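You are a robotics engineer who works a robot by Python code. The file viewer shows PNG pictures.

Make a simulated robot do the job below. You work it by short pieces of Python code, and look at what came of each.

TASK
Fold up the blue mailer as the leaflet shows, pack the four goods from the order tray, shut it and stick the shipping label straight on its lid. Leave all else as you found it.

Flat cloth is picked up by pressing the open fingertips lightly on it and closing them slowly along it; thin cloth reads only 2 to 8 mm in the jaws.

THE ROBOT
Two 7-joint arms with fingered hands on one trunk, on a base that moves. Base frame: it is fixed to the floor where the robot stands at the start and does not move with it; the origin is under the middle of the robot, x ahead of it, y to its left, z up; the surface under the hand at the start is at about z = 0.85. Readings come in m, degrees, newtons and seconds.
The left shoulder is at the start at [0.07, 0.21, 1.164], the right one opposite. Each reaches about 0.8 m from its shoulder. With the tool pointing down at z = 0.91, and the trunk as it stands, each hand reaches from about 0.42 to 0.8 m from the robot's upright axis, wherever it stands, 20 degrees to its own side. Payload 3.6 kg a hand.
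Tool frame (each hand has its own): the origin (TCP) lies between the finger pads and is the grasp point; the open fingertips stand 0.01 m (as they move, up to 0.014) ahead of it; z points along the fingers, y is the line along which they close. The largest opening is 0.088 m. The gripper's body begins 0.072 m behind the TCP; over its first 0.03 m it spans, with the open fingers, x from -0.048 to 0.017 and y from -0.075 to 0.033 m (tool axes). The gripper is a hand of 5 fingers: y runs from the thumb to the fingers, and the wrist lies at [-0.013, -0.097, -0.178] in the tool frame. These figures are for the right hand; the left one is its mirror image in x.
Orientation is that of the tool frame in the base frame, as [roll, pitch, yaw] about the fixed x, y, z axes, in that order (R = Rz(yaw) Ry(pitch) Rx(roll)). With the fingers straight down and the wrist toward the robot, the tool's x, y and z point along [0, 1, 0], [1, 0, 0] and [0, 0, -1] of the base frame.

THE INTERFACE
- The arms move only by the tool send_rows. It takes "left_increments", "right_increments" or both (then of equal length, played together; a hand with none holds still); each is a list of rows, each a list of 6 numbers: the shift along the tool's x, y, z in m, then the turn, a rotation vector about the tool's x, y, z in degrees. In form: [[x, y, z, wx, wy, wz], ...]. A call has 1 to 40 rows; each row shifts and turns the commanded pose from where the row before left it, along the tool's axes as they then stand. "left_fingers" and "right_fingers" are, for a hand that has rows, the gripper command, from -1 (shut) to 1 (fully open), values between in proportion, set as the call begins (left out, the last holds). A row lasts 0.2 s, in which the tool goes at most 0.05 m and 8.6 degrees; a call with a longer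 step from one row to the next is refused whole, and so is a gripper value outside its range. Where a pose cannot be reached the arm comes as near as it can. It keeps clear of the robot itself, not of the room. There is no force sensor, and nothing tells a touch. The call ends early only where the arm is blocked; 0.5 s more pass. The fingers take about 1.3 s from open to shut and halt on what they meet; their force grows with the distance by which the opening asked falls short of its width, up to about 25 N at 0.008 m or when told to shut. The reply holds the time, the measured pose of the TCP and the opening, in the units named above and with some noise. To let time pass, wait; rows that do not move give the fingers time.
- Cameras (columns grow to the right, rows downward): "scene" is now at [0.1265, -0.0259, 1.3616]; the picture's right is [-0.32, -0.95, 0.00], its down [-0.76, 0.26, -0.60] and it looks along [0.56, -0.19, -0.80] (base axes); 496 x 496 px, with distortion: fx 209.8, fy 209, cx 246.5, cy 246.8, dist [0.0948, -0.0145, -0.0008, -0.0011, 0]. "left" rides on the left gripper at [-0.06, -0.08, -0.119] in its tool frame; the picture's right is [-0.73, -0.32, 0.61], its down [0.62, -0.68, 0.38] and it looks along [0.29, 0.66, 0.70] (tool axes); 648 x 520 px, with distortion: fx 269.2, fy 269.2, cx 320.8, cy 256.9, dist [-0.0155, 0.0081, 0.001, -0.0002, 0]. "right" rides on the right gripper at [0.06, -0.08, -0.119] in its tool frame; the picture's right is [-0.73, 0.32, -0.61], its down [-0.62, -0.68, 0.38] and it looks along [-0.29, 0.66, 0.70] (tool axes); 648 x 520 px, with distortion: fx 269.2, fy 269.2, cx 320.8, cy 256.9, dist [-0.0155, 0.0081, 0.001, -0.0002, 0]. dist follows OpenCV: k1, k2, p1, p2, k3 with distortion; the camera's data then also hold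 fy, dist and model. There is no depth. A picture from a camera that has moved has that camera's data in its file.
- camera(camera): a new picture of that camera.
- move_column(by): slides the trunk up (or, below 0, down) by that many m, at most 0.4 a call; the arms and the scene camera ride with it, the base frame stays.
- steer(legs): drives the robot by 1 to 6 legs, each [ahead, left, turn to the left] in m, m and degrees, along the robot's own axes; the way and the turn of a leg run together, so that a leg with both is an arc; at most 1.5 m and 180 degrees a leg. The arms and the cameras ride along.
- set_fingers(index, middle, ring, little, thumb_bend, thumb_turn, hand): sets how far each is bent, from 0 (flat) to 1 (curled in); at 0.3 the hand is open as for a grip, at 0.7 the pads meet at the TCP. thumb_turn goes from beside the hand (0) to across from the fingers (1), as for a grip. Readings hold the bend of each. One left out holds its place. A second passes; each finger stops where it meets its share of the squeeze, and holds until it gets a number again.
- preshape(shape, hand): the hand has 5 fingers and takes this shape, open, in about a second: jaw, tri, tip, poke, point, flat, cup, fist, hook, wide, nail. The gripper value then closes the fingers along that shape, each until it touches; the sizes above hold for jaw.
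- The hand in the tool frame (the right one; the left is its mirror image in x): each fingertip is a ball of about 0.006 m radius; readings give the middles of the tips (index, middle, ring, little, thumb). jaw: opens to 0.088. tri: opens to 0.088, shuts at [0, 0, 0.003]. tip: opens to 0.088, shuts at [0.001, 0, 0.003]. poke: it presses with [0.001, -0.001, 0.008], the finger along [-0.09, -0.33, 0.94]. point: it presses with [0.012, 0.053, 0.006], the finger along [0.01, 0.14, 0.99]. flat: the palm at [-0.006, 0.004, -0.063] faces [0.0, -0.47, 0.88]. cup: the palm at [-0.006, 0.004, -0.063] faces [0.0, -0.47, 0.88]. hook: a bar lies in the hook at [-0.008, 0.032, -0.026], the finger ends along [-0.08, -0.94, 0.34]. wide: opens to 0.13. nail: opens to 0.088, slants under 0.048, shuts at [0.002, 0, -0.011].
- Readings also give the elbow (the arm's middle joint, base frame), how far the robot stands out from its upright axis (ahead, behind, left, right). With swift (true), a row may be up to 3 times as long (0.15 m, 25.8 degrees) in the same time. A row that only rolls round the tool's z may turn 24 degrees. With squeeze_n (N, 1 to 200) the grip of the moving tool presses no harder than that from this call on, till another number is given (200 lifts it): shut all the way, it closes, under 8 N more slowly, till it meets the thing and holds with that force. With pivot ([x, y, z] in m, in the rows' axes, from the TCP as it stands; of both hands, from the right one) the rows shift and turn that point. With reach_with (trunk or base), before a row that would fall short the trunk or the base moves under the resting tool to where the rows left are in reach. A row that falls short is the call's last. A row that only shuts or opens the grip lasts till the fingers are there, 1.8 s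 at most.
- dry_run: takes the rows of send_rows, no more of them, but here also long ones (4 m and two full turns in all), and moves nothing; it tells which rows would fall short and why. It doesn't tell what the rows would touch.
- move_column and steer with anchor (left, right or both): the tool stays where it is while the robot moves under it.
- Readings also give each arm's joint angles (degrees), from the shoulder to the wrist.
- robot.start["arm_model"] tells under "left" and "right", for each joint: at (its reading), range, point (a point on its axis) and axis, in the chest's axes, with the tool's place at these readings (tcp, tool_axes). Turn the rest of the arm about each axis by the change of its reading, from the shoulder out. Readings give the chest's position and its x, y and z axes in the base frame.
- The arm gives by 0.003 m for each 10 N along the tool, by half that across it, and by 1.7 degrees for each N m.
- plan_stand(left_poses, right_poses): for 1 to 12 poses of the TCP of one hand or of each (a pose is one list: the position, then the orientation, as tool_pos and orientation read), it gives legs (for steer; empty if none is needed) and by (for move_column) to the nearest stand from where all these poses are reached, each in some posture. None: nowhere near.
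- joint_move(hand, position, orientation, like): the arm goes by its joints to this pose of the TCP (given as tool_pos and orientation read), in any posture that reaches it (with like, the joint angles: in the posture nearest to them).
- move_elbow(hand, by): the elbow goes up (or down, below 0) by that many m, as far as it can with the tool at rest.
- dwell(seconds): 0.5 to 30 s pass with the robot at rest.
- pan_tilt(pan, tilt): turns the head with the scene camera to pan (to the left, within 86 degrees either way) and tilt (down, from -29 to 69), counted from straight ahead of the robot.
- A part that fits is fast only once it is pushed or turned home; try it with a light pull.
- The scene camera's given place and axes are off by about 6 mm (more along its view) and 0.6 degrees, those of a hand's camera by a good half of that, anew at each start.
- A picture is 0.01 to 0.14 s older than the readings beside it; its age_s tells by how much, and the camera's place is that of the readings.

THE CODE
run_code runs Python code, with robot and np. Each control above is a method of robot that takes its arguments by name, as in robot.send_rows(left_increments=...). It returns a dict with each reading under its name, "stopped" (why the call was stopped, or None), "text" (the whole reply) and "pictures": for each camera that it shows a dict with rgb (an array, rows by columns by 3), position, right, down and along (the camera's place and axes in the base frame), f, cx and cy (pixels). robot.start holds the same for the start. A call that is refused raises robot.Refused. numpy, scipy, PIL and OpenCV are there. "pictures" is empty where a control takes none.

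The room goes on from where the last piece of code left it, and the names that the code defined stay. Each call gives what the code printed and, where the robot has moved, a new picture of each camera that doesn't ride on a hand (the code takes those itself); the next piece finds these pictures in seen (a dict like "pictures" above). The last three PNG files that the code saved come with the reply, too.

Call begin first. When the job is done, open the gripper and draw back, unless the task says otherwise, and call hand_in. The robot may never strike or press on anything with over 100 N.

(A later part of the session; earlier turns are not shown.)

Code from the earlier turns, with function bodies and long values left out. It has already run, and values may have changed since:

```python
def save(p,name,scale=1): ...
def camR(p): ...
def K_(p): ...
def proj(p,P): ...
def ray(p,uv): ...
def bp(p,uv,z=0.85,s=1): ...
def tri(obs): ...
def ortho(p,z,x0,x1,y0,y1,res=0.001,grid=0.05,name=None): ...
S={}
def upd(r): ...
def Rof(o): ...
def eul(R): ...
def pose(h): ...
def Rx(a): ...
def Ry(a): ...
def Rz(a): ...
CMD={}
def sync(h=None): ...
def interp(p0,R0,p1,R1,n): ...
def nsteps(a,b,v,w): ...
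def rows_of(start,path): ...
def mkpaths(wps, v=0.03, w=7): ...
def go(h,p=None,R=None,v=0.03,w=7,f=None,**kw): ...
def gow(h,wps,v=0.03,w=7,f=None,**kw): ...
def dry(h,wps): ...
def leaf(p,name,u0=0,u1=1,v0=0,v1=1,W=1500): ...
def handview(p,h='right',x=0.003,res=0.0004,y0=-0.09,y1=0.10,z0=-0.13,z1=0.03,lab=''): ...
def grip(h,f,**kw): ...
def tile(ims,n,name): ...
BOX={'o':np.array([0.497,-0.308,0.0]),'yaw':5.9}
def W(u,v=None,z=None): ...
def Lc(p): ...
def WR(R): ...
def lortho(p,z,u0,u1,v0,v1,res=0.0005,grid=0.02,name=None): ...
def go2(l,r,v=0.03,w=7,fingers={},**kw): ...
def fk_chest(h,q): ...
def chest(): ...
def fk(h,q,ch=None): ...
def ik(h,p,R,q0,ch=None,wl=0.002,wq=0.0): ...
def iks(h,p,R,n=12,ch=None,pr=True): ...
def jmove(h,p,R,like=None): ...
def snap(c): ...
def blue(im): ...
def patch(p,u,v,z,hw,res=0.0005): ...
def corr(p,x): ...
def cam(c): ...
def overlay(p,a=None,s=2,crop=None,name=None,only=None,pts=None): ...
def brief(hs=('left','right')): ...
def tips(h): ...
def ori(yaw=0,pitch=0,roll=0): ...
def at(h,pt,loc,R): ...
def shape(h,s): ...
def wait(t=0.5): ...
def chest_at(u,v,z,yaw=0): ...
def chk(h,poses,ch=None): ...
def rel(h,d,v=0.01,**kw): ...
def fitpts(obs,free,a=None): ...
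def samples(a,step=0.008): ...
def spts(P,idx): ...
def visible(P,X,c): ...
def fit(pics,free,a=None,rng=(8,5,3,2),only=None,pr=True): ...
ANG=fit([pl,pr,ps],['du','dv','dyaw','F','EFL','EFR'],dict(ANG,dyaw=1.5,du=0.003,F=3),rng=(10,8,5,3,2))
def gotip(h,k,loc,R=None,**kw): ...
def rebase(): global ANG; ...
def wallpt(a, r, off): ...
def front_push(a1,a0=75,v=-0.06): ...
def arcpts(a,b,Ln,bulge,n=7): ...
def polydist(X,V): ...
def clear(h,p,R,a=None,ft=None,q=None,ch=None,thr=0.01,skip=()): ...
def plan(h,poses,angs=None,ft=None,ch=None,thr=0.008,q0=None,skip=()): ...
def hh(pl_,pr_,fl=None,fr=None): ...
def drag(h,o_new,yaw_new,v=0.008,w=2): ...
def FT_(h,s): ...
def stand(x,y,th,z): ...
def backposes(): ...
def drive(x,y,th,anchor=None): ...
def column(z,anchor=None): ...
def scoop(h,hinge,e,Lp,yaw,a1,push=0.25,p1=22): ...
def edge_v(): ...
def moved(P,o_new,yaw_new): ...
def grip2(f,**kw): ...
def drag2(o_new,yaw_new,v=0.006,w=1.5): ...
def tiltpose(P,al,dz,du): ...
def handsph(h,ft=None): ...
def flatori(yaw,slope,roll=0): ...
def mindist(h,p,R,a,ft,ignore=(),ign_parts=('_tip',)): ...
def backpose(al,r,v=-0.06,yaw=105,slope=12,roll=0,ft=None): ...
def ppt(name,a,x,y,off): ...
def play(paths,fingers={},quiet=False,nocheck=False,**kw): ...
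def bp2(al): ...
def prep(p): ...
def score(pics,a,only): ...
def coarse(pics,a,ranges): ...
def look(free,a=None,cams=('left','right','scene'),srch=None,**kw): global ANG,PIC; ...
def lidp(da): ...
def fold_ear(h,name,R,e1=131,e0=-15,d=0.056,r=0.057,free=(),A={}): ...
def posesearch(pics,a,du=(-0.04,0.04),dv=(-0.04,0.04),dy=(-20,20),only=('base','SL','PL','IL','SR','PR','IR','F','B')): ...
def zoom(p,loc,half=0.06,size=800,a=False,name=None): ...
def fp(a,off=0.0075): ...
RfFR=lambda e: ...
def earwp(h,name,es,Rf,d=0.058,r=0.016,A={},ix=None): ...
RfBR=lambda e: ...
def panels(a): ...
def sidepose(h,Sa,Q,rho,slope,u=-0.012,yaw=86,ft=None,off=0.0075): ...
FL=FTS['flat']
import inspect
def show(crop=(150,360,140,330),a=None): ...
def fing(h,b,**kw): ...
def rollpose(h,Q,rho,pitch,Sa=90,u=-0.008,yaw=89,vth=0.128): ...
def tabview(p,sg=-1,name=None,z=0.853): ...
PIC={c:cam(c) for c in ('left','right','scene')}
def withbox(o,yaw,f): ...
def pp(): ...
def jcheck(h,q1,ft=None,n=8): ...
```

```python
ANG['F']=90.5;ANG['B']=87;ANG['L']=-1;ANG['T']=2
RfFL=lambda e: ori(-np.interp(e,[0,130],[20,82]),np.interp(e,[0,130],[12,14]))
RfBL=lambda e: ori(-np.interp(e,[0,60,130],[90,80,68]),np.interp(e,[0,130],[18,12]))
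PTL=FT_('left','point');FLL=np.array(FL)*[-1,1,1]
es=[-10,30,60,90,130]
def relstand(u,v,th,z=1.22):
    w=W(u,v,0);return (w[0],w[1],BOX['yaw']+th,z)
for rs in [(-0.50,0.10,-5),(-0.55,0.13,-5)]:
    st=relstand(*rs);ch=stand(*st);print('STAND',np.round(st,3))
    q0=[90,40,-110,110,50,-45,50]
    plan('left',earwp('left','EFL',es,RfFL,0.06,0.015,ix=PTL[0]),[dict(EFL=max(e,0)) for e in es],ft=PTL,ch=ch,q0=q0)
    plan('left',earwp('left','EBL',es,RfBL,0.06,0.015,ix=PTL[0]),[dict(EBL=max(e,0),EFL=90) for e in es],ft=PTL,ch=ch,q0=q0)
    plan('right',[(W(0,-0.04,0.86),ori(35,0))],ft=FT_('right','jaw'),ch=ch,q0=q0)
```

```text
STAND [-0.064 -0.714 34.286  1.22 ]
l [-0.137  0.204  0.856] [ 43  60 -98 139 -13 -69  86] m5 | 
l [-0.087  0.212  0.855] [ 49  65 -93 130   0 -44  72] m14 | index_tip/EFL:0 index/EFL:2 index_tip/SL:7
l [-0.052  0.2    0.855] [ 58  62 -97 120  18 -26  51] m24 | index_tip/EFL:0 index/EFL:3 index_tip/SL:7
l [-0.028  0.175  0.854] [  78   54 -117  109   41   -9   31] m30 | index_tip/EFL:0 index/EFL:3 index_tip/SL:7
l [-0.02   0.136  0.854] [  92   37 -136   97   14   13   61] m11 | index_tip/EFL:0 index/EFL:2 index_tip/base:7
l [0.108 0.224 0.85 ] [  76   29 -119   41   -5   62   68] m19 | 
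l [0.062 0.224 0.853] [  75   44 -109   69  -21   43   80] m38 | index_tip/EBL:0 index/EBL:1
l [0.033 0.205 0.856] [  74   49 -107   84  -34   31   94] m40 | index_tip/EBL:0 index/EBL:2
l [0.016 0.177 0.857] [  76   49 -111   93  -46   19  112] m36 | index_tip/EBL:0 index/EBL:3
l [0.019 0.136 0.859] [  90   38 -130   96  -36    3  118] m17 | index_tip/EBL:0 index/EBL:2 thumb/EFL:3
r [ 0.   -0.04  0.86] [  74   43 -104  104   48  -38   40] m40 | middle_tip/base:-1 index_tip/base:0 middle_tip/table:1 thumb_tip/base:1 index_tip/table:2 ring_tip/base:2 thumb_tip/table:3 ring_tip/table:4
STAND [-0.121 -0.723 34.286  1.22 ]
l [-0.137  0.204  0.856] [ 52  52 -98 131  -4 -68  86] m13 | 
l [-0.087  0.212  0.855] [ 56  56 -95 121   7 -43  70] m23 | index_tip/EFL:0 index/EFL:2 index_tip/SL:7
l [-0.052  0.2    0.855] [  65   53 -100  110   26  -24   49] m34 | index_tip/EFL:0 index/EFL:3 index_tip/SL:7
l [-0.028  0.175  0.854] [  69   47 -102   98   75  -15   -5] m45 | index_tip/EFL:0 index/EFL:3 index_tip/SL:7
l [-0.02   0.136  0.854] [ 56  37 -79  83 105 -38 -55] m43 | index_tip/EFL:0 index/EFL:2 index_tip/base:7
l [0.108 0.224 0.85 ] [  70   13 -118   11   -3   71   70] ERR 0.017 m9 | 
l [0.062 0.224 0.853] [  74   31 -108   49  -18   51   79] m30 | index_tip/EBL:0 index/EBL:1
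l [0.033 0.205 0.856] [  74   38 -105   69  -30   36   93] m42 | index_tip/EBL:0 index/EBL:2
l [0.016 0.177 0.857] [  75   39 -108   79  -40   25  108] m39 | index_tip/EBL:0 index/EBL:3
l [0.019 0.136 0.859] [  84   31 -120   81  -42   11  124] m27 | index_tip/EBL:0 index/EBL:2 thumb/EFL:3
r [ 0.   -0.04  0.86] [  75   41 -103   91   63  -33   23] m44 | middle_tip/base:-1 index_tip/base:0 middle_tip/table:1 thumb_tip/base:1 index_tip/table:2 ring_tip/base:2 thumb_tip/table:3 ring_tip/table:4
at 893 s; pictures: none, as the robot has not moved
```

```python
go2([(W(-0.075,0.13,0.99),ori(-20,8))],[(W(-0.05,-0.07,0.99),ori(20,3))],v=0.02,w=4)
st=relstand(-0.52,0.11,-5);drive(*st[:3],anchor='both');brief()
shape('right','jaw');shape('left','point')
PR=(W(0,-0.035,0.872),ori(35,0))
plan('right',[(W(0,-0.035,0.975),ori(35,0)),(W(0,-0.035,0.93),ori(35,0)),PR],ft=FT_('right','jaw'),thr=0.015)
go('right',W(0,-0.035,0.975),ori(35,0),v=0.02,w=5)
look(['du','dv','dyaw','F','B','L','EFL','EBL'])
show(crop=(150,360,130,320))
```

```text
left [-0.0745  0.1311  0.9902] op 0.0352 err [0.5 1.1 0.2] [0.1 0.  0.2] q [ 117   13 -129  134   46  -76  134]
right [-0.0489 -0.0681  0.9899] op 0.0351 err [ 1.1  1.9 -0.1] [0.1 0.1 0. ] q [ 108   52 -124  115   70  -31   33]
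None [-0.0895, -0.7177, 34.0] []
left [-0.0752  0.1303  0.99  ] op 0.0352 err [0. 0. 0.] [0. 0. 0.] q [ 121   24 -137  134   33  -58  120]
right [-0.0496 -0.0707  0.9904] op 0.0351 err [0. 0. 0.] [0. 0. 0.] q [ 104   54 -118  124   50  -47   64]
r [ 0.    -0.035  0.975] [  92   44 -106  106   69  -43   32] m38 | 
r [ 0.    -0.035  0.93 ] [  82   44 -100  104   62  -43   31] m38 | little_tip/L:14
r [ 0.    -0.035  0.872] [ 71  42 -96  98  55 -40  29] m41 | middle_tip/base:11 little_tip/B:11 index_tip/base:12 thumb_tip/base:13 little/B:13 ring_tip/base:14 ring/B:14
right [-5.000e-04 -3.620e-02  9.757e-01] op 0.088 err [-0.5 -1.2  0.7] [ 0.1 -0.   0.1] q [ 103   42 -120  107   70  -35   37]
{'du': -0.0005, 'dv': -0.0001, 'dyaw': -0.1, 'F': 92.6, 'B': 85.8, 'L': 2.1, 'EFL': -1.7, 'EBL': 0.9} n 961 med 0.48
at 903 s; pictures: scene, a.png, b.png, c.png
```

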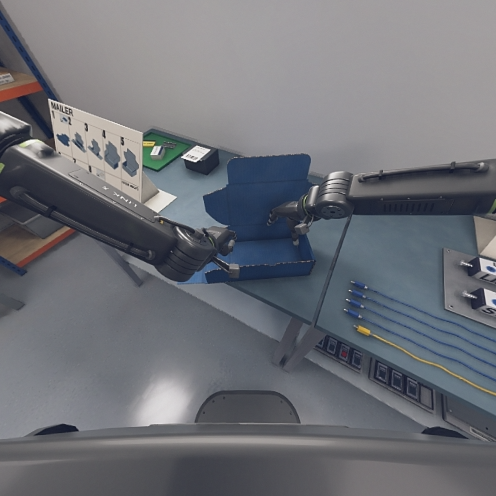

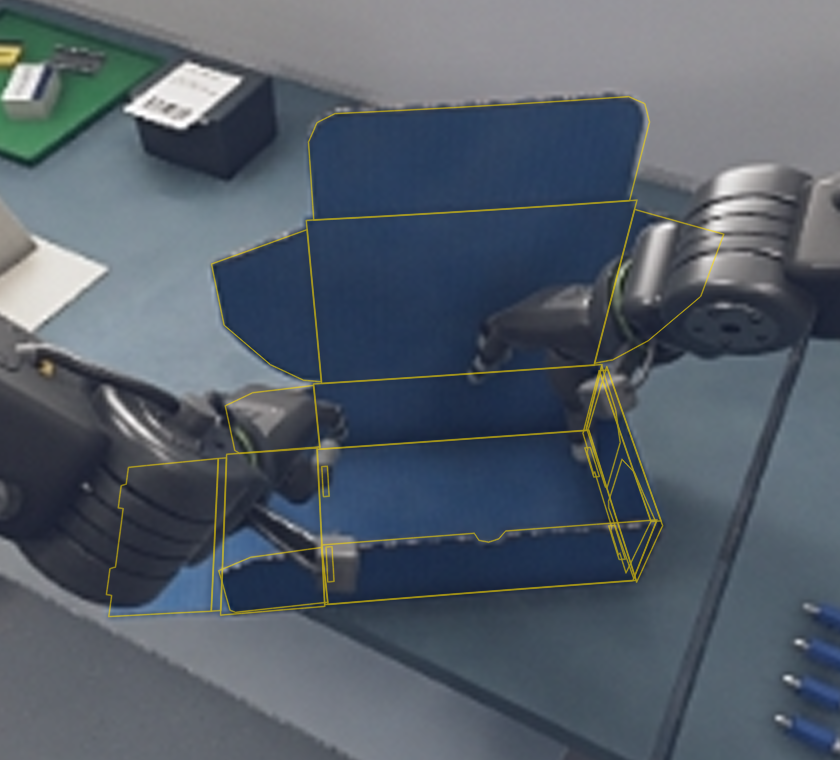

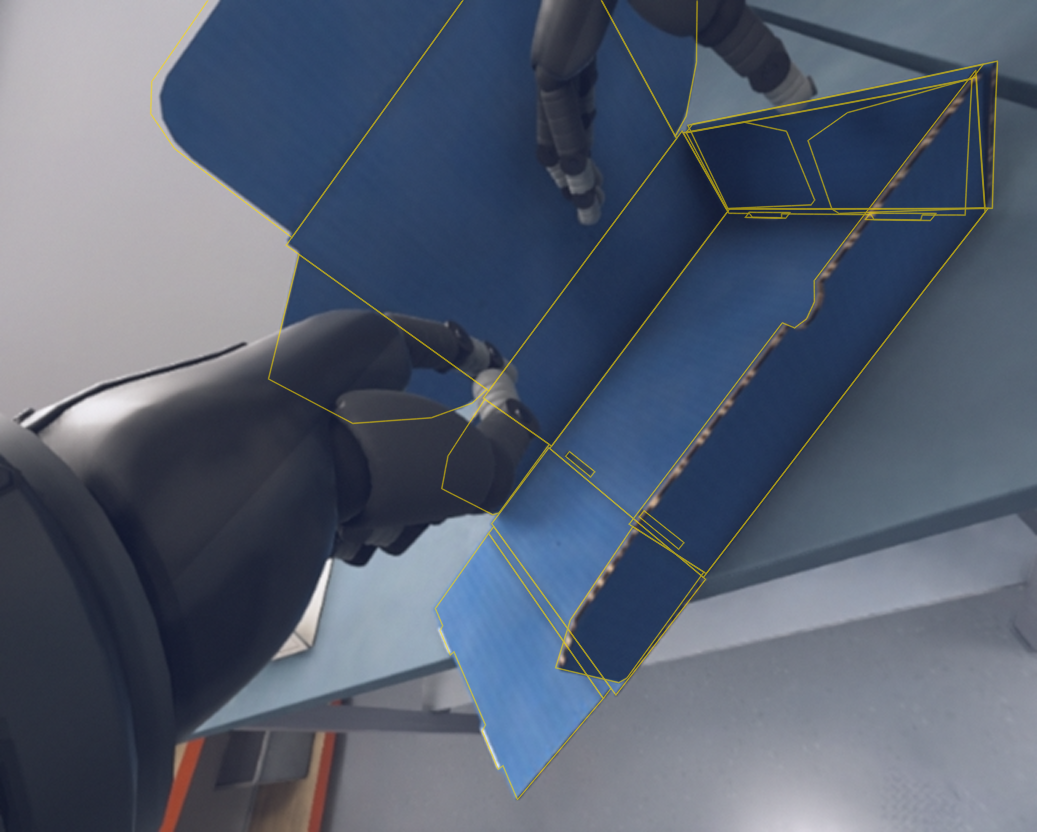

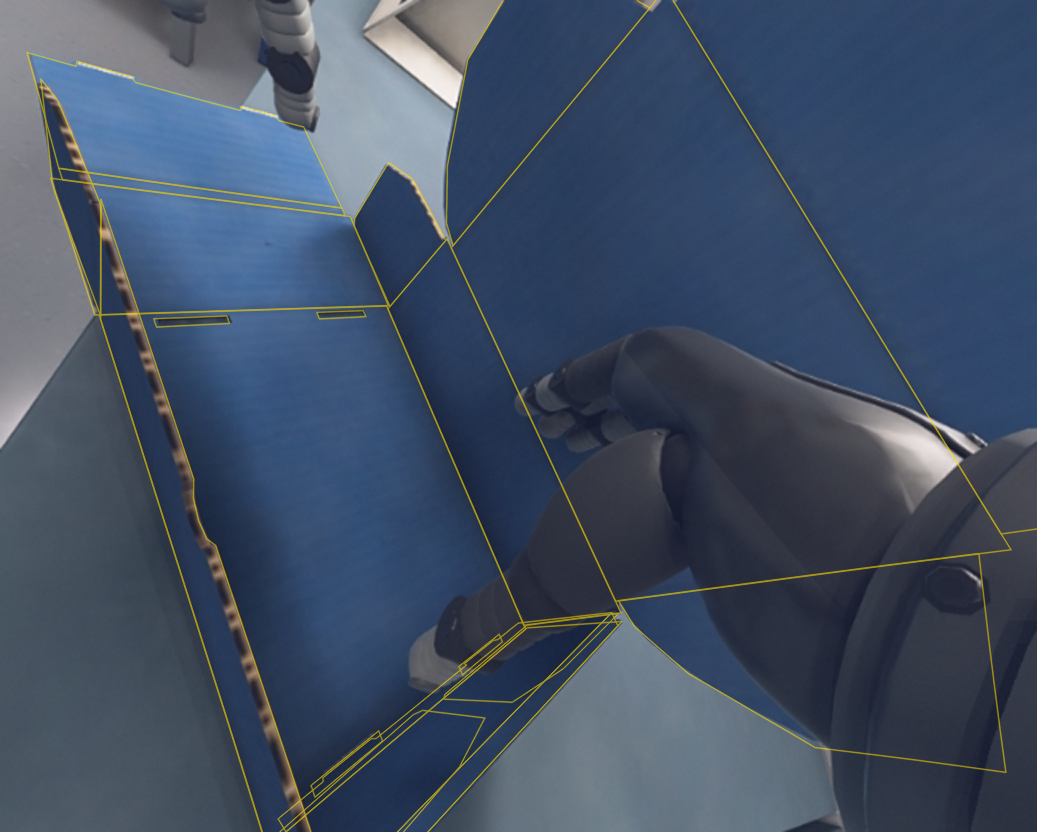

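```python
gow('right',[(W(0,-0.035,0.875),ori(35,0))],v=0.02);gow('right',[(W(0,-0.035,0.854),ori(35,0))],v=0.005)
ixL=np.array(S['left_fingertips'][0]);print(S['left_fingertips'])
Rn=ori(-50,10)
Pn=[at('left',ixL,(-0.05,0.10,0.96),Rn),at('left',ixL,(-0.055,0.10,0.915),Rn),at('left',ixL,(-0.0725,0.10,0.915),Rn)]
plan('left',Pn,thr=0.012)
```

```text
right [ 4.000e-04 -3.570e-02  8.765e-01] op 0.088 err [ 0.4 -0.7  1.5] [ 0.   0.1 -0.1] q [  89   38 -120  100   54  -28   45]
right [ 0.001  -0.0346  0.8601] op 0.0866 err [1.  0.4 6.1] [ 1.2 -0.5  0. ] q [  86   38 -120   97   50  -26   47]
[[-0.0107, 0.0517, -0.0003], [0.0076, -0.0053, -0.0484], [0.0211, -0.0073, -0.0534], [0.0307, -0.0083, -0.0572], [-0.015, 0.0255, -0.0234]]
l [-0.074  0.146  0.951] [  99   49 -124  127   28  -34   70] m17 | 
l [-0.079  0.146  0.906] [  79   51 -111  124   24  -37   61] m20 | thumb_tip/F:-1 thumb_tip/EFL:1 middle/EFL:4 thumb/EFL:7 index/F:9 thumb/F:10 ring/EFL:12 index_tip/F:12
l [-0.097  0.146  0.906] [  71   53 -103  128   24  -41   56] m16 | index/F:-8 index_tip/F:-6 index/EFL:7 ring/EFL:8 middle/EFL:9 index_tip/EFL:10
at 907 s; pictures: scene
```

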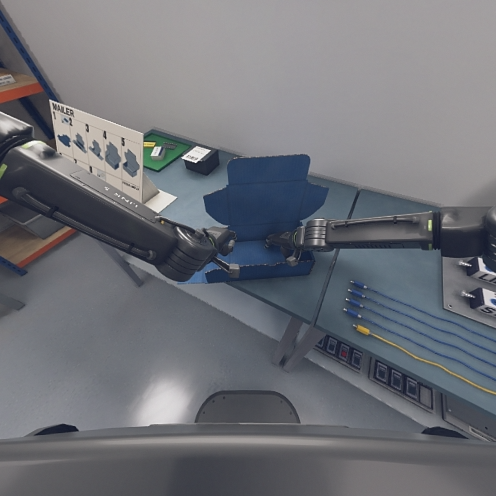

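```python
Rn=ori(-60,5)
Pn=[at('left',ixL,(-0.052,0.10,0.96),Rn),at('left',ixL,(-0.058,0.10,0.923),Rn),at('left',ixL,(-0.0725,0.10,0.923),Rn)]
plan('left',Pn,thr=0.012)
gow('left',Pn[:2],v=0.015,w=5);gow('left',Pn[2:],v=0.004)
look(['du','dv','dyaw','F'],dict(F=88))
gow('left',[Pn[1],Pn[0]],v=0.012)
look(['du','dv','dyaw','F','B','EFL'],dict(F=89))
show(crop=(150,360,130,320))
```

```text
l [-0.068  0.15   0.955] [ 105   46 -128  122   53  -25   44] m19 | 
l [-0.074  0.15   0.918] [  86   50 -112  120   50  -31   35] m24 | index_tip/F:8 thumb_tip/F:8 index/F:9 thumb_tip/EFL:11
l [-0.089  0.15   0.918] [  77   53 -103  123   49  -37   32] m21 | index_tip/F:-6 index/F:-1 index_tip/EFL:10 index/EFL:11
left [-0.0756  0.1491  0.918 ] op 0.0807 err [-1.2 -0.9 -0.2] [0.1 0.1 0.2] q [ 100   45 -129  120   40  -24   53]
left [-0.0856  0.149   0.9202] op 0.0807 err [ 3.3 -0.9  2. ] [-0.1 -0.3  0. ] q [  98   46 -128  123   37  -26   54]
{'du': -0.0012, 'dv': 0.0004, 'dyaw': 0.0, 'F': 89.1} n 784 med 0.46
left [-0.0661  0.1482  0.9562] op 0.0 err [ 2.4 -1.7  1. ] [-0.2 -0.3 -0.2] q [ 105   46 -128  122   52  -24   44]
{'du': -0.0016, 'dv': 0.0007, 'dyaw': 0.1, 'F': 90.1, 'B': 85.1, 'EFL': -3.0} n 800 med 0.49
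at 914 s; pictures: scene, a.png, b.png, c.png
```

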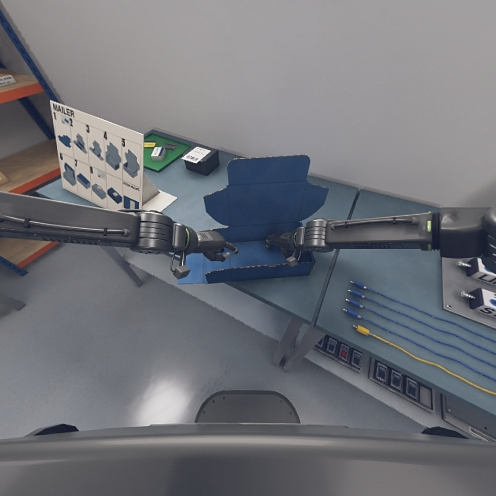

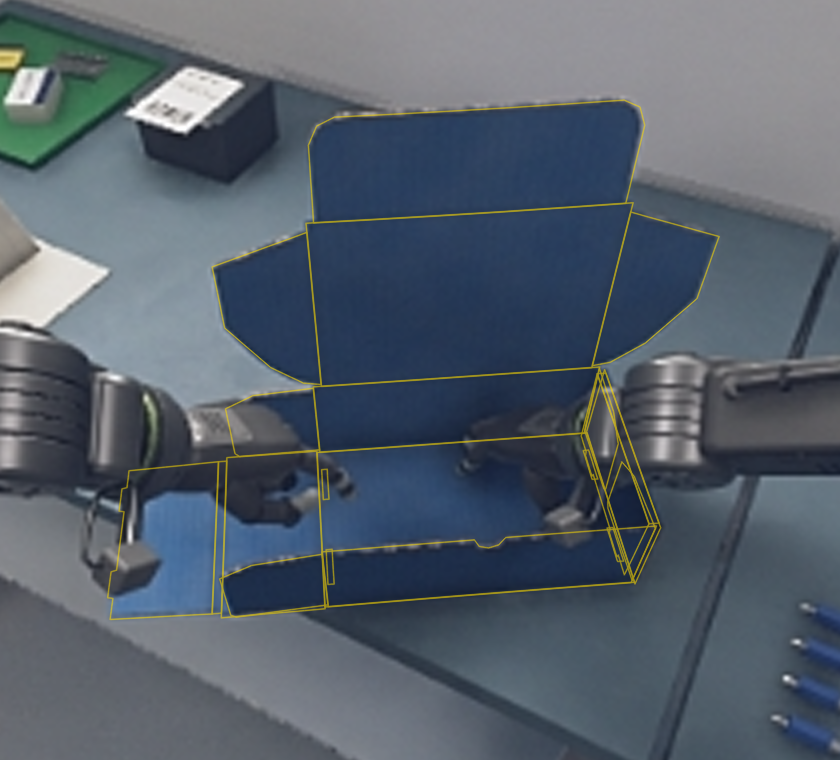

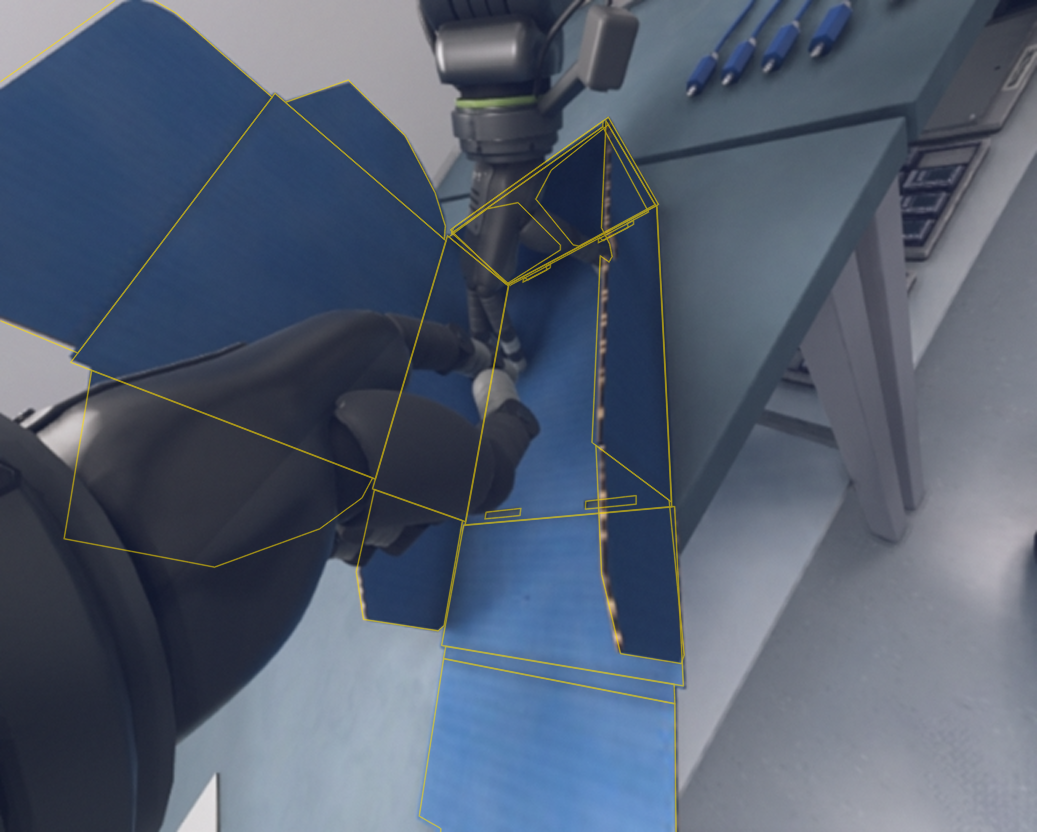

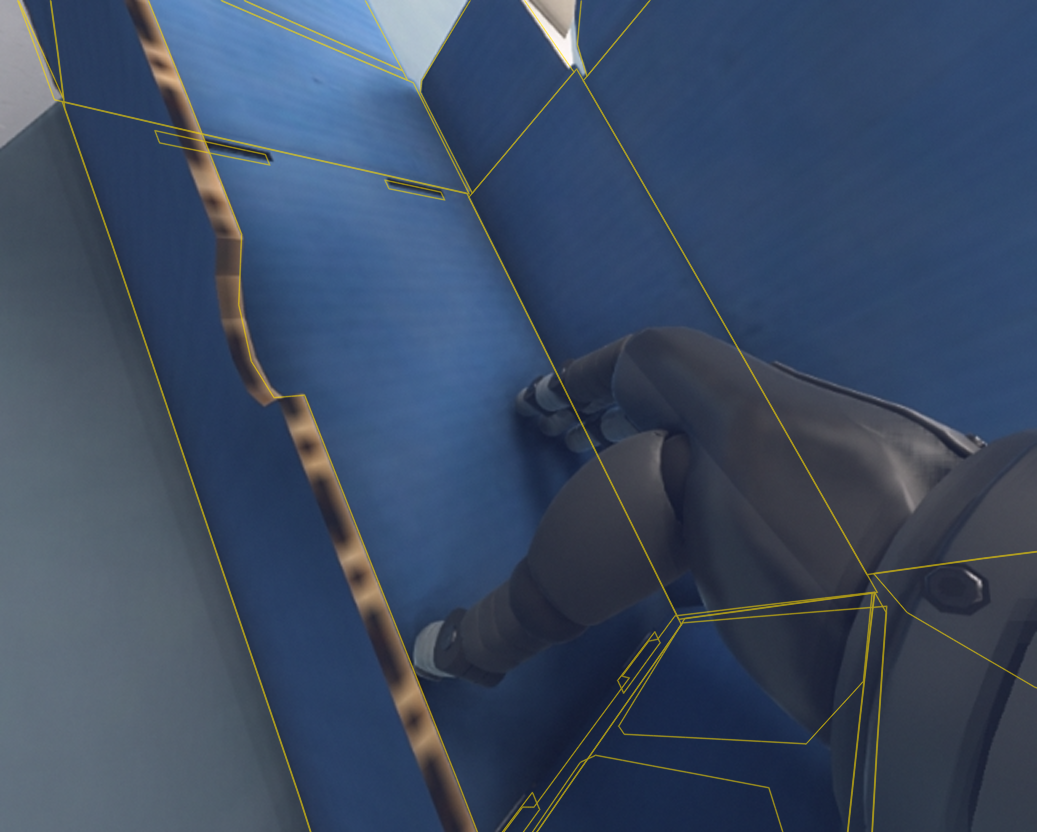

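```python
RfFL=lambda e: ori(-np.interp(e,[0,130],[30,82]),np.interp(e,[0,130],[12,14]))
E=lambda es: earwp('left','EFL',es,RfFL,0.06,0.015,ix=ixL)
P0=E([-14])[0];Pup=(P0[0]+[0,0,0.09],P0[1]);Pm=((CMD['left'][0]+Pup[0])/2+[0,0,0.01],ori(-50,10))
plan('left',[Pm,Pup,P0]+E([0,15,30,45,60]),[{},{},{}]+[dict(EFL=e) for e in(0,15,30,45,60)])
gow('left',[Pm,Pup,P0],v=0.018,w=4)
gow('left',E([0,15,30,45,60]),v=0.006,w=2)
look(['du','dv','dyaw','F','EFL'],dict(EFL=60),srch={'EFL':(20,80)})
show(crop=(150,360,130,320))
```

```text
l [-0.104  0.179  0.96 ] [  85   62 -109  135   34  -39   53] m9 | 
l [-0.139  0.209  0.945] [  66   66 -100  144   12  -58   74] ERR 0.011 m0 | 
l [-0.139  0.209  0.855] [ 47  62 -96 134  -7 -54  78] m10 | 
l [-0.124  0.213  0.855] [ 44  62 -91 132  -3 -52  75] m12 | index_tip/EFL:1 index/EFL:2
l [-0.105  0.216  0.855] [ 45  63 -88 128   3 -42  67] m16 | index_tip/EFL:1 index/EFL:2 index_tip/SL:7
l [-0.085  0.216  0.855] [ 48  63 -88 123  12 -33  57] m21 | index_tip/EFL:0 index/EFL:2 index_tip/SL:7
l [-0.067  0.211  0.854] [ 53  61 -91 117  23 -26  45] m27 | index_tip/EFL:0 index/EFL:2 index_tip/SL:7
l [-0.051  0.202  0.854] [ 59  59 -95 112  37 -20  31] m32 | index_tip/EFL:0 index/EFL:2 index_tip/SL:7
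DRY: left hand would fall short: row 8, 9 (row 8: joint 4 at its end (1 is at the shoulder); short by 0.007 m and 3.0 degrees; another posture of the arm reaches the last pose; with reach_with the robot looks for a place from which the rows are in reach)
left fingertips at the last pose, as now bent (base frame): [[0.201, -0.405, 0.866], [0.132, -0.396, 0.901], [0.127, -0.384, 0.906], [0.125, -0.374, 0.909], [0.172, -0.413, 0.883]]
Traceback (most recent call last):
  File "code136", line 5, in <module>
    gow('left',[Pm,Pup,P0],v=0.018,w=4)
    ~~~^^^^^^^^^^^^^^^^^^^^^^^^^^^^^^^^
  File "code7", line 46, in gow
    return play(mkpaths({h:wps},v,w),{} if f is None else {h:f},**kw)
  File "code74", line 7, in play
    if not r['text'].startswith('every row is in reach'): print('DRY:',r['text'][:700]);raise RuntimeError('dry run failed')
                                                                                        ^^^^^^^^^^^^^^^^^^^^^^^^^^^^^^^^^^^^
RuntimeError: dry run failed
at 916 s; pictures: scene
```

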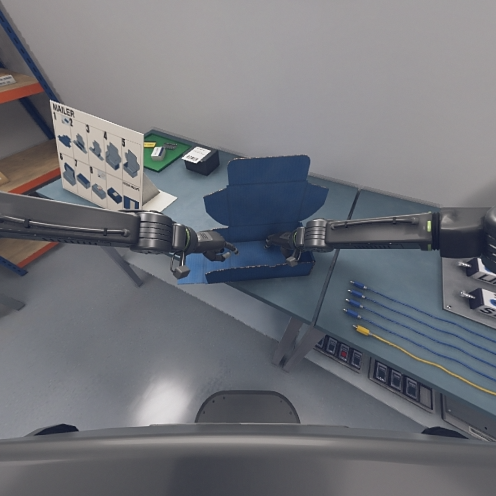

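```python
t0=ppt('EFL',dict(EFL=-16),0.06,0.015,-0.0075)
WP=[at('left',ixL,(-0.075,0.14,0.955),ori(-58,8)),at('left',ixL,t0+[0,0,0.078],ori(-52,8)),at('left',ixL,t0+[0,0,0.035],ori(-42,10)),at('left',ixL,t0,RfFL(0))]
plan('left',WP)
gow('left',WP,v=0.015,w=3)
gow('left',E([0,15,30,45,60]),v=0.006,w=2)
look(['du','dv','dyaw','F','EFL'],dict(EFL=60),srch={'EFL':(20,80)})
show(crop=(150,360,130,320))
```

```text
l [-0.093  0.189  0.948] [  88   62 -112  129   49  -31   33] m15 | 
l [-0.125  0.221  0.937] [  74   71 -102  137   39  -36   39] m7 | 
l [-0.133  0.216  0.892] [ 54  68 -93 136  13 -42  59] m8 | 
l [-0.141  0.208  0.855] [ 38  62 -87 134  -5 -54  73] m10 | 
left [-0.1388  0.2076  0.8566] op 0.0 err [ 1.7 -0.6  1.6] [-0.1 -0.1  0.3] q [  64   60 -114  135   -9  -56   89]
left [-0.0485  0.2014  0.8541] op 0.0803 err [ 2.6 -0.3  0. ] [-0.  -0.2 -0.1] q [  82   55 -123  113    7  -15   71]
{'du': -0.0012, 'dv': 0.0009, 'dyaw': 0.0, 'F': 90.3, 'EFL': 63.1} n 698 med 0.37
at 927 s; pictures: scene, a.png, b.png, c.png
```

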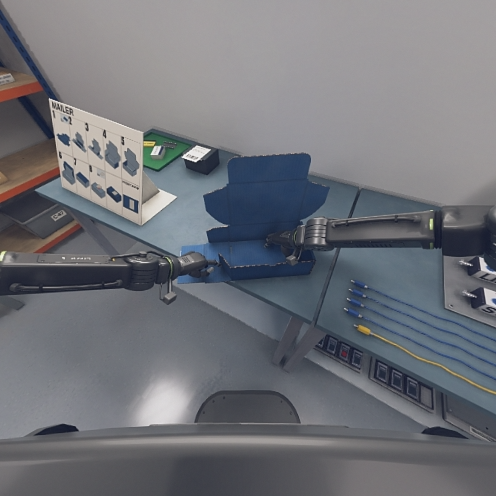

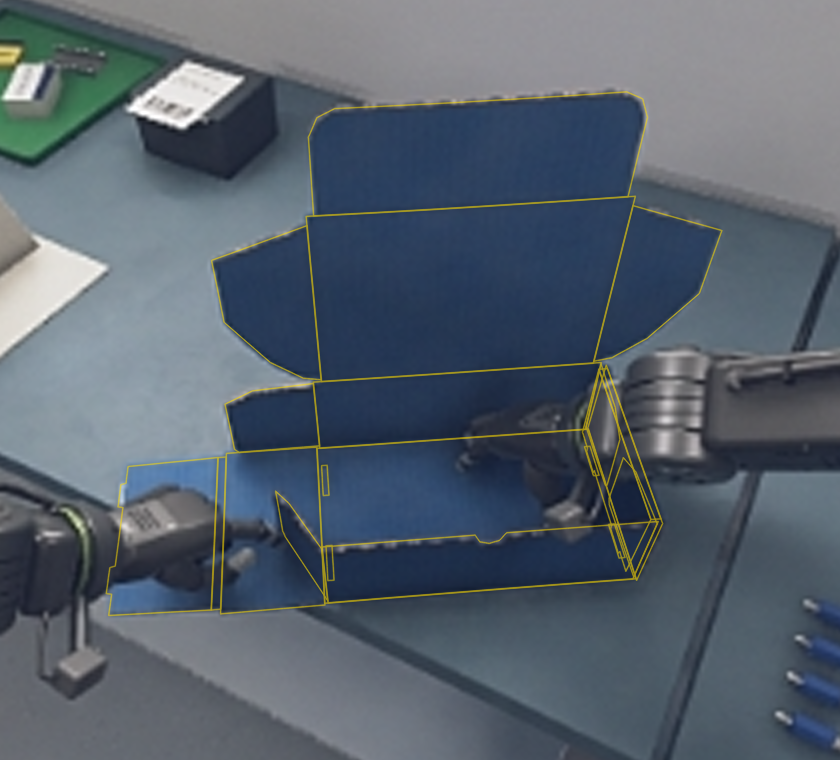

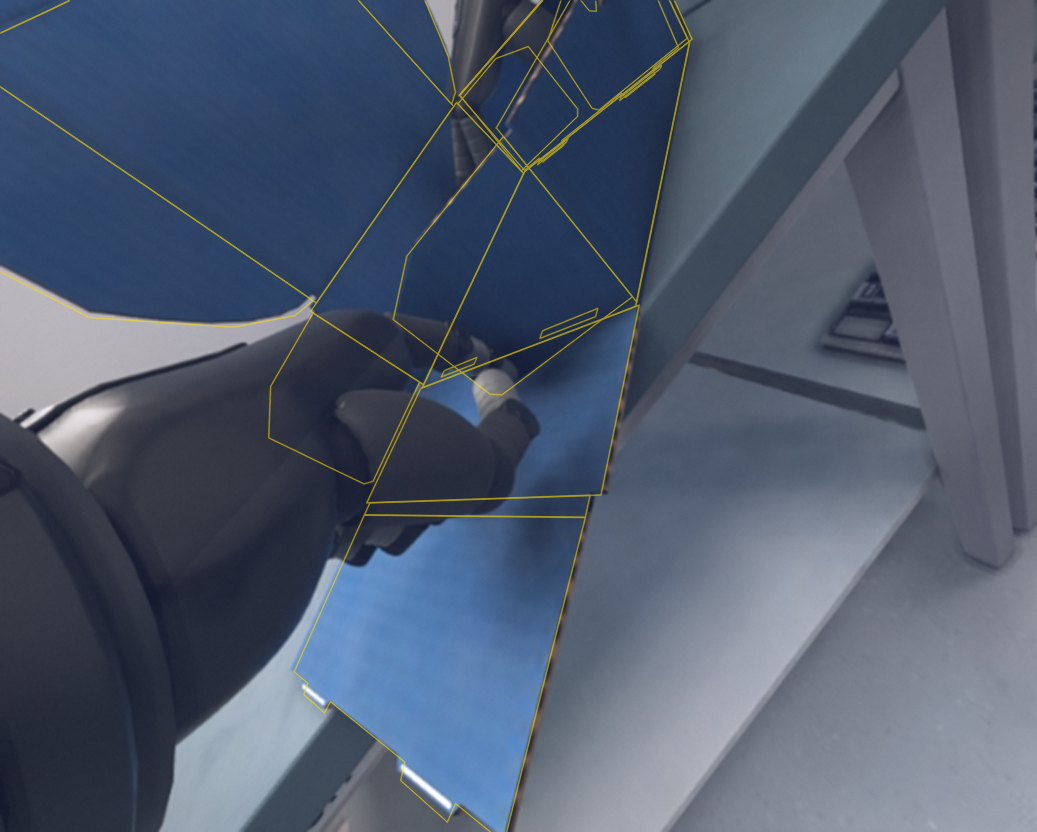

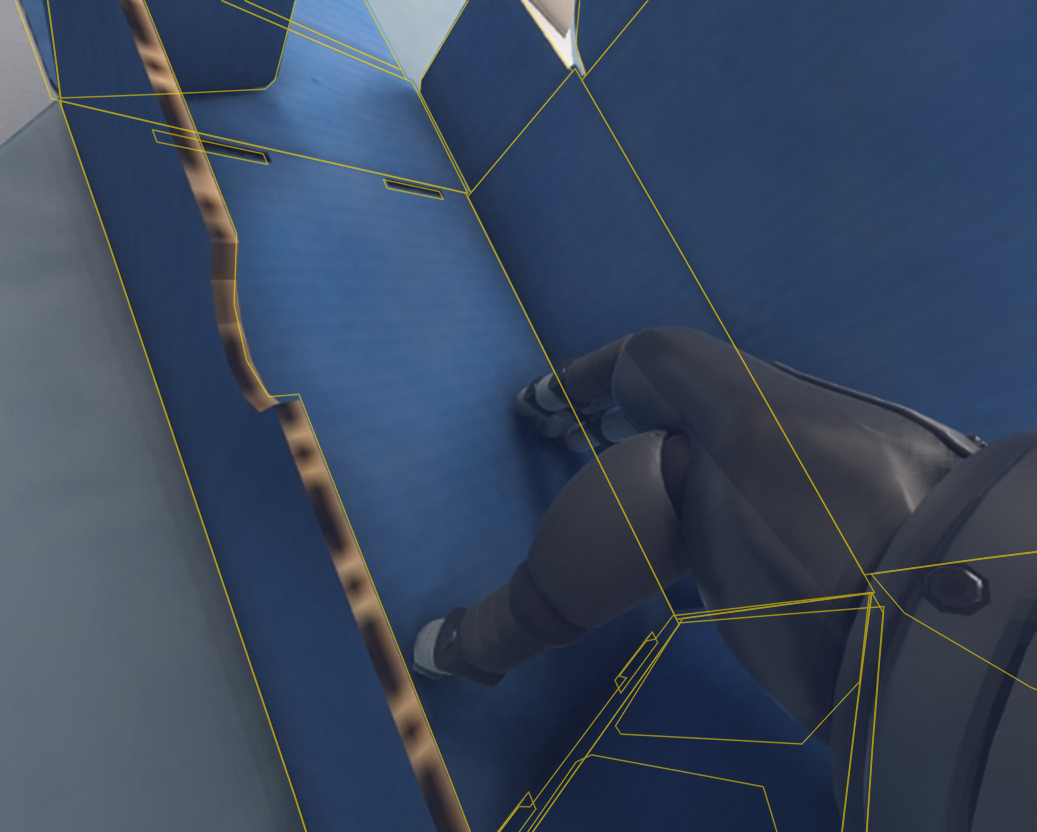

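```python
gow('left',E([75,90,105,118,128]),v=0.006,w=2)
look(['du','dv','dyaw','F','EFL'],dict(EFL=130),srch={'EFL':(100,140)})
gow('left',E([115,100,85,72]),v=0.008,w=3)
look(['du','dv','dyaw','F','EFL'],dict(EFL=90),srch={'EFL':(70,110)})
show(crop=(150,360,130,320))
```

```text
left [-0.0219  0.1383  0.8526] op 0.0803 err [ 1.  -0.2 -0.3] [-0.   0.1  0.1] q [  91   35 -133   92    8   15   68]
{'du': -0.0013, 'dv': 0.0014, 'dyaw': -0.0, 'F': 90.5, 'EFL': 129.3} n 723 med 0.49
left [-0.0364  0.1928  0.8526] op 0.0803 err [ 3.4 -0.4 -0.9] [ 0.3 -0.2 -0.2] q [  85   52 -126  108   10   -9   68]
{'du': -0.0012, 'dv': 0.0002, 'dyaw': -0.1, 'F': 90.3, 'EFL': 90.0} n 754 med 0.49
at 936 s; pictures: scene, a.png, b.png, c.png
```

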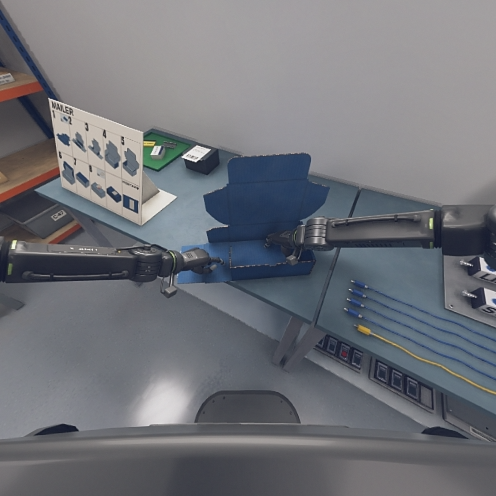

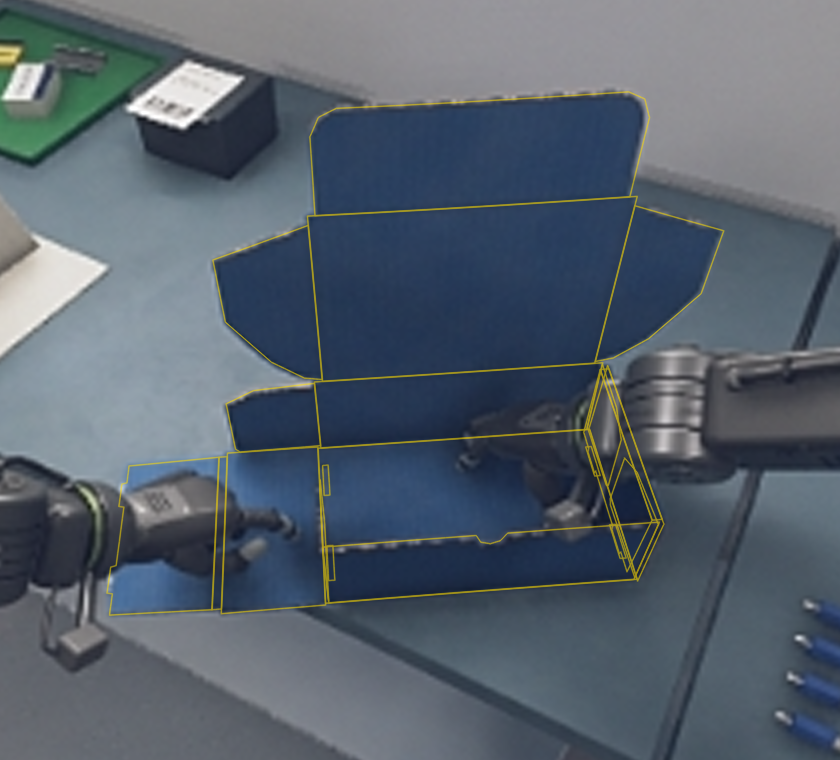

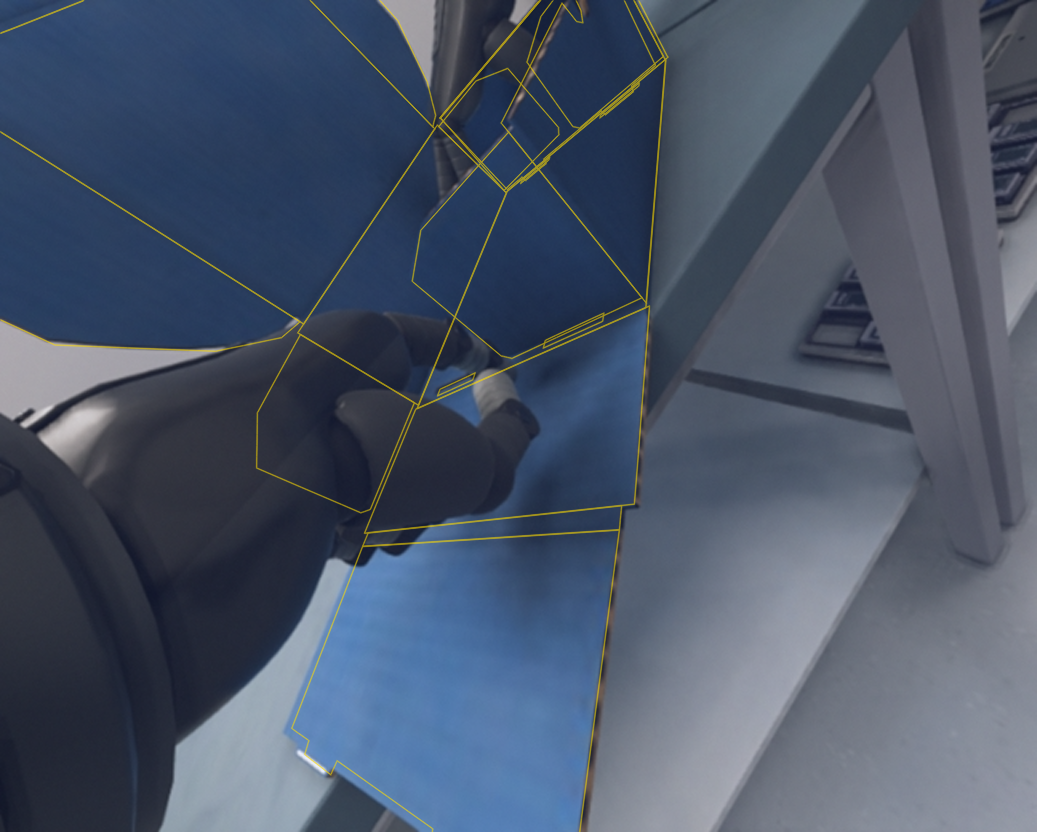

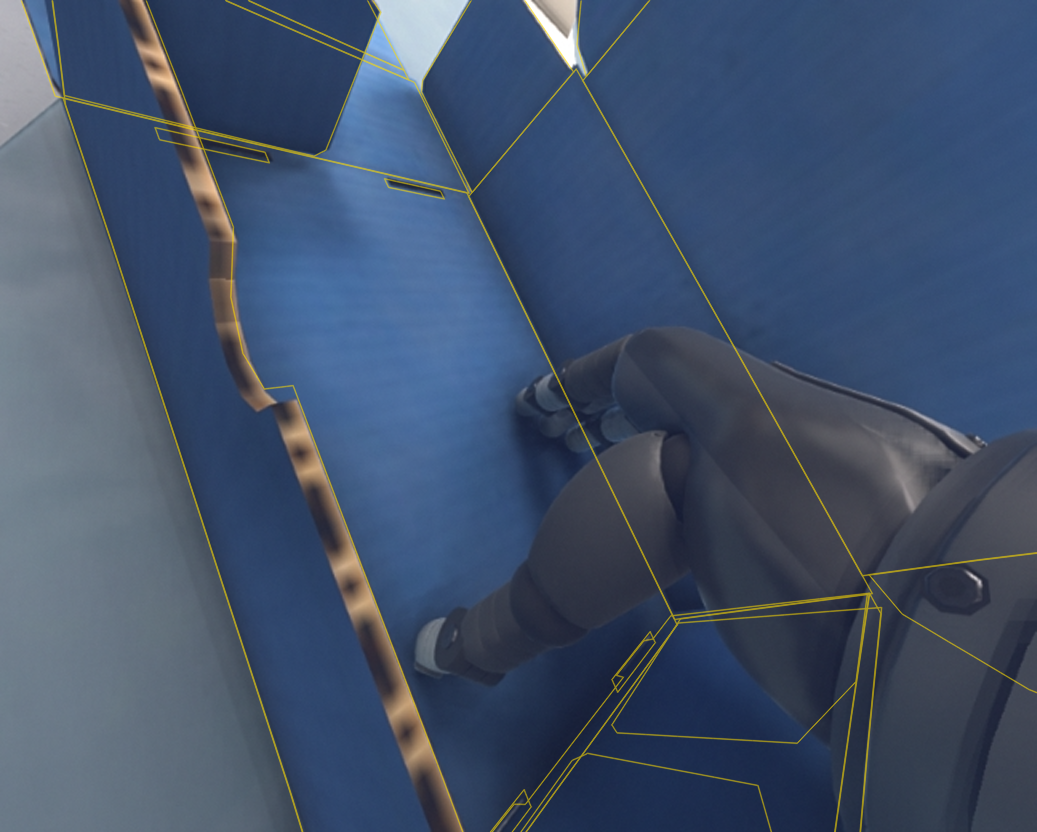

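```python
ANG.update(EFL=90,EBL=0,DL=0,L=0,B=86,du=-0.001,dv=0.0008)
E=lambda es: earwp('left','EBL',es,RfBL,0.06,0.015,ix=ixL)
WP=[at('left',ixL,(0.0,0.19,0.875),ori(-75,14)),at('left',ixL,(0.04,0.222,0.875),ori(-85,17)),at('left',ixL,(0.096,0.222,0.872),ori(-90,18)),at('left',ixL,(0.096,0.178,0.867),ori(-90,18))]
q=plan('left',WP,thr=0.015)
es=[0,15,30,45,60,90,128]
plan('left',E(es),[dict(EBL=e) for e in es],q0=q,thr=0.012)
```

```text
l [-0.003  0.241  0.862] [  86   53 -123   91  -19   23   87] m24 | 
l [0.046 0.272 0.86 ] [  74   47 -106   65  -22   50   79] m31 | 
l [0.107 0.271 0.856] [  69   21 -101   13  -20   79   69] ERR 0.002 m2 | 
l [0.107 0.227 0.851] [ 69  19 -99  18 -22  73  72] m8 | index/EBL:9 index_tip/EBL:10
l [0.095 0.227 0.849] [ 69  27 -99  33 -24  66  75] m15 | index/EBL:-2 index_tip/EBL:-1 index_tip/SL:9
l [0.077 0.228 0.851] [ 69  35 -97  50 -29  56  81] m25 | index/EBL:-1 index_tip/EBL:-1 index_tip/SL:9
l [0.06  0.224 0.853] [ 68  40 -95  62 -34  49  87] m32 | index_tip/EBL:-1 index/EBL:-1 index_tip/SL:10
l [0.044 0.217 0.854] [ 67  44 -94  71 -39  43  94] m38 | index_tip/EBL:-1 index/EBL:0 index_tip/SL:11
l [0.031 0.206 0.855] [ 66  46 -94  78 -45  37 102] m44 | index_tip/EBL:-1 index/EBL:1 index_tip/SL:12
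l [0.014 0.177 0.857] [  70   46 -101   87  -55   25  118] m46 | index_tip/EBL:0 index/EBL:2
l [0.016 0.138 0.858] [  85   37 -123   90  -50    8  131] m24 | index_tip/EBL:1 index/EBL:2 thumb/EFL:2 thumb_tip/EFL:8
at 936 s; pictures: none, as the robot has not moved
```

```python
RfBL=lambda e: ori(-np.interp(e,[0,60,130],[87,80,68]),np.interp(e,[0,40,130],[9,14,12]))
WP=[at('left',ixL,(0.0,0.19,0.875),ori(-75,12)),at('left',ixL,(0.04,0.218,0.875),ori(-82,10)),at('left',ixL,(0.094,0.218,0.872),RfBL(0)),at('left',ixL,(0.094,0.178,0.867),RfBL(0))]
q=plan('left',WP,thr=0.015)
plan('left',E(es),[dict(EBL=e) for e in es],q0=q,thr=0.012)
gow('left',WP,v=0.015,w=3)
PIC={c:cam(c) for c in ('left','right','scene')};show(crop=(130,340,130,320))
```

```text
l [-0.003  0.242  0.864] [  88   52 -125   92  -22   22   91] m22 | 
l [0.044 0.27  0.866] [  79   48 -110   73  -32   43   92] m37 | 
l [0.102 0.27  0.864] [  74   33 -102   42  -32   62   84] m19 | 
l [0.102 0.23  0.859] [  73   30 -100   43  -36   58   88] m23 | index/EBL:7 index_tip/EBL:8 thumb_tip/EBL:12
l [0.092 0.23  0.857] [ 72  32 -98  49 -39  56  90] m25 | index/EBL:-2 index_tip/EBL:-1 index_tip/SL:9 thumb_tip/EBL:9
l [0.075 0.23  0.856] [ 70  38 -95  58 -41  51  93] m30 | index/EBL:-2 index_tip/EBL:-1 index_tip/SL:9
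l [0.058 0.225 0.856] [ 68  42 -92  66 -44  47  96] m34 | index_tip/EBL:-1 index/EBL:-1 index_tip/SL:10
l [0.043 0.217 0.856] [ 66  45 -91  73 -46  42 100] m39 | index_tip/EBL:-1 index/EBL:0 index_tip/SL:11
l [0.031 0.206 0.857] [ 66  46 -91  79 -51  38 106] m43 | index_tip/EBL:-1 index/EBL:0 index_tip/SL:12
l [0.014 0.177 0.858] [ 69  46 -98  88 -60  26 122] m49 | index_tip/EBL:0 index/EBL:1
l [0.016 0.138 0.859] [  84   38 -121   90  -56    9  135] m26 | index_tip/EBL:1 index/EBL:2 thumb/EFL:2 thumb_tip/EFL:8
left [0.1048 0.2297 0.859 ] op 0.0803 err [2.8 0.2 0.4] [-0.2 -0.1 -0.1] q [  82   27 -124   43  -10   55   79]
at 943 s; pictures: scene, a.png, b.png, c.png
```

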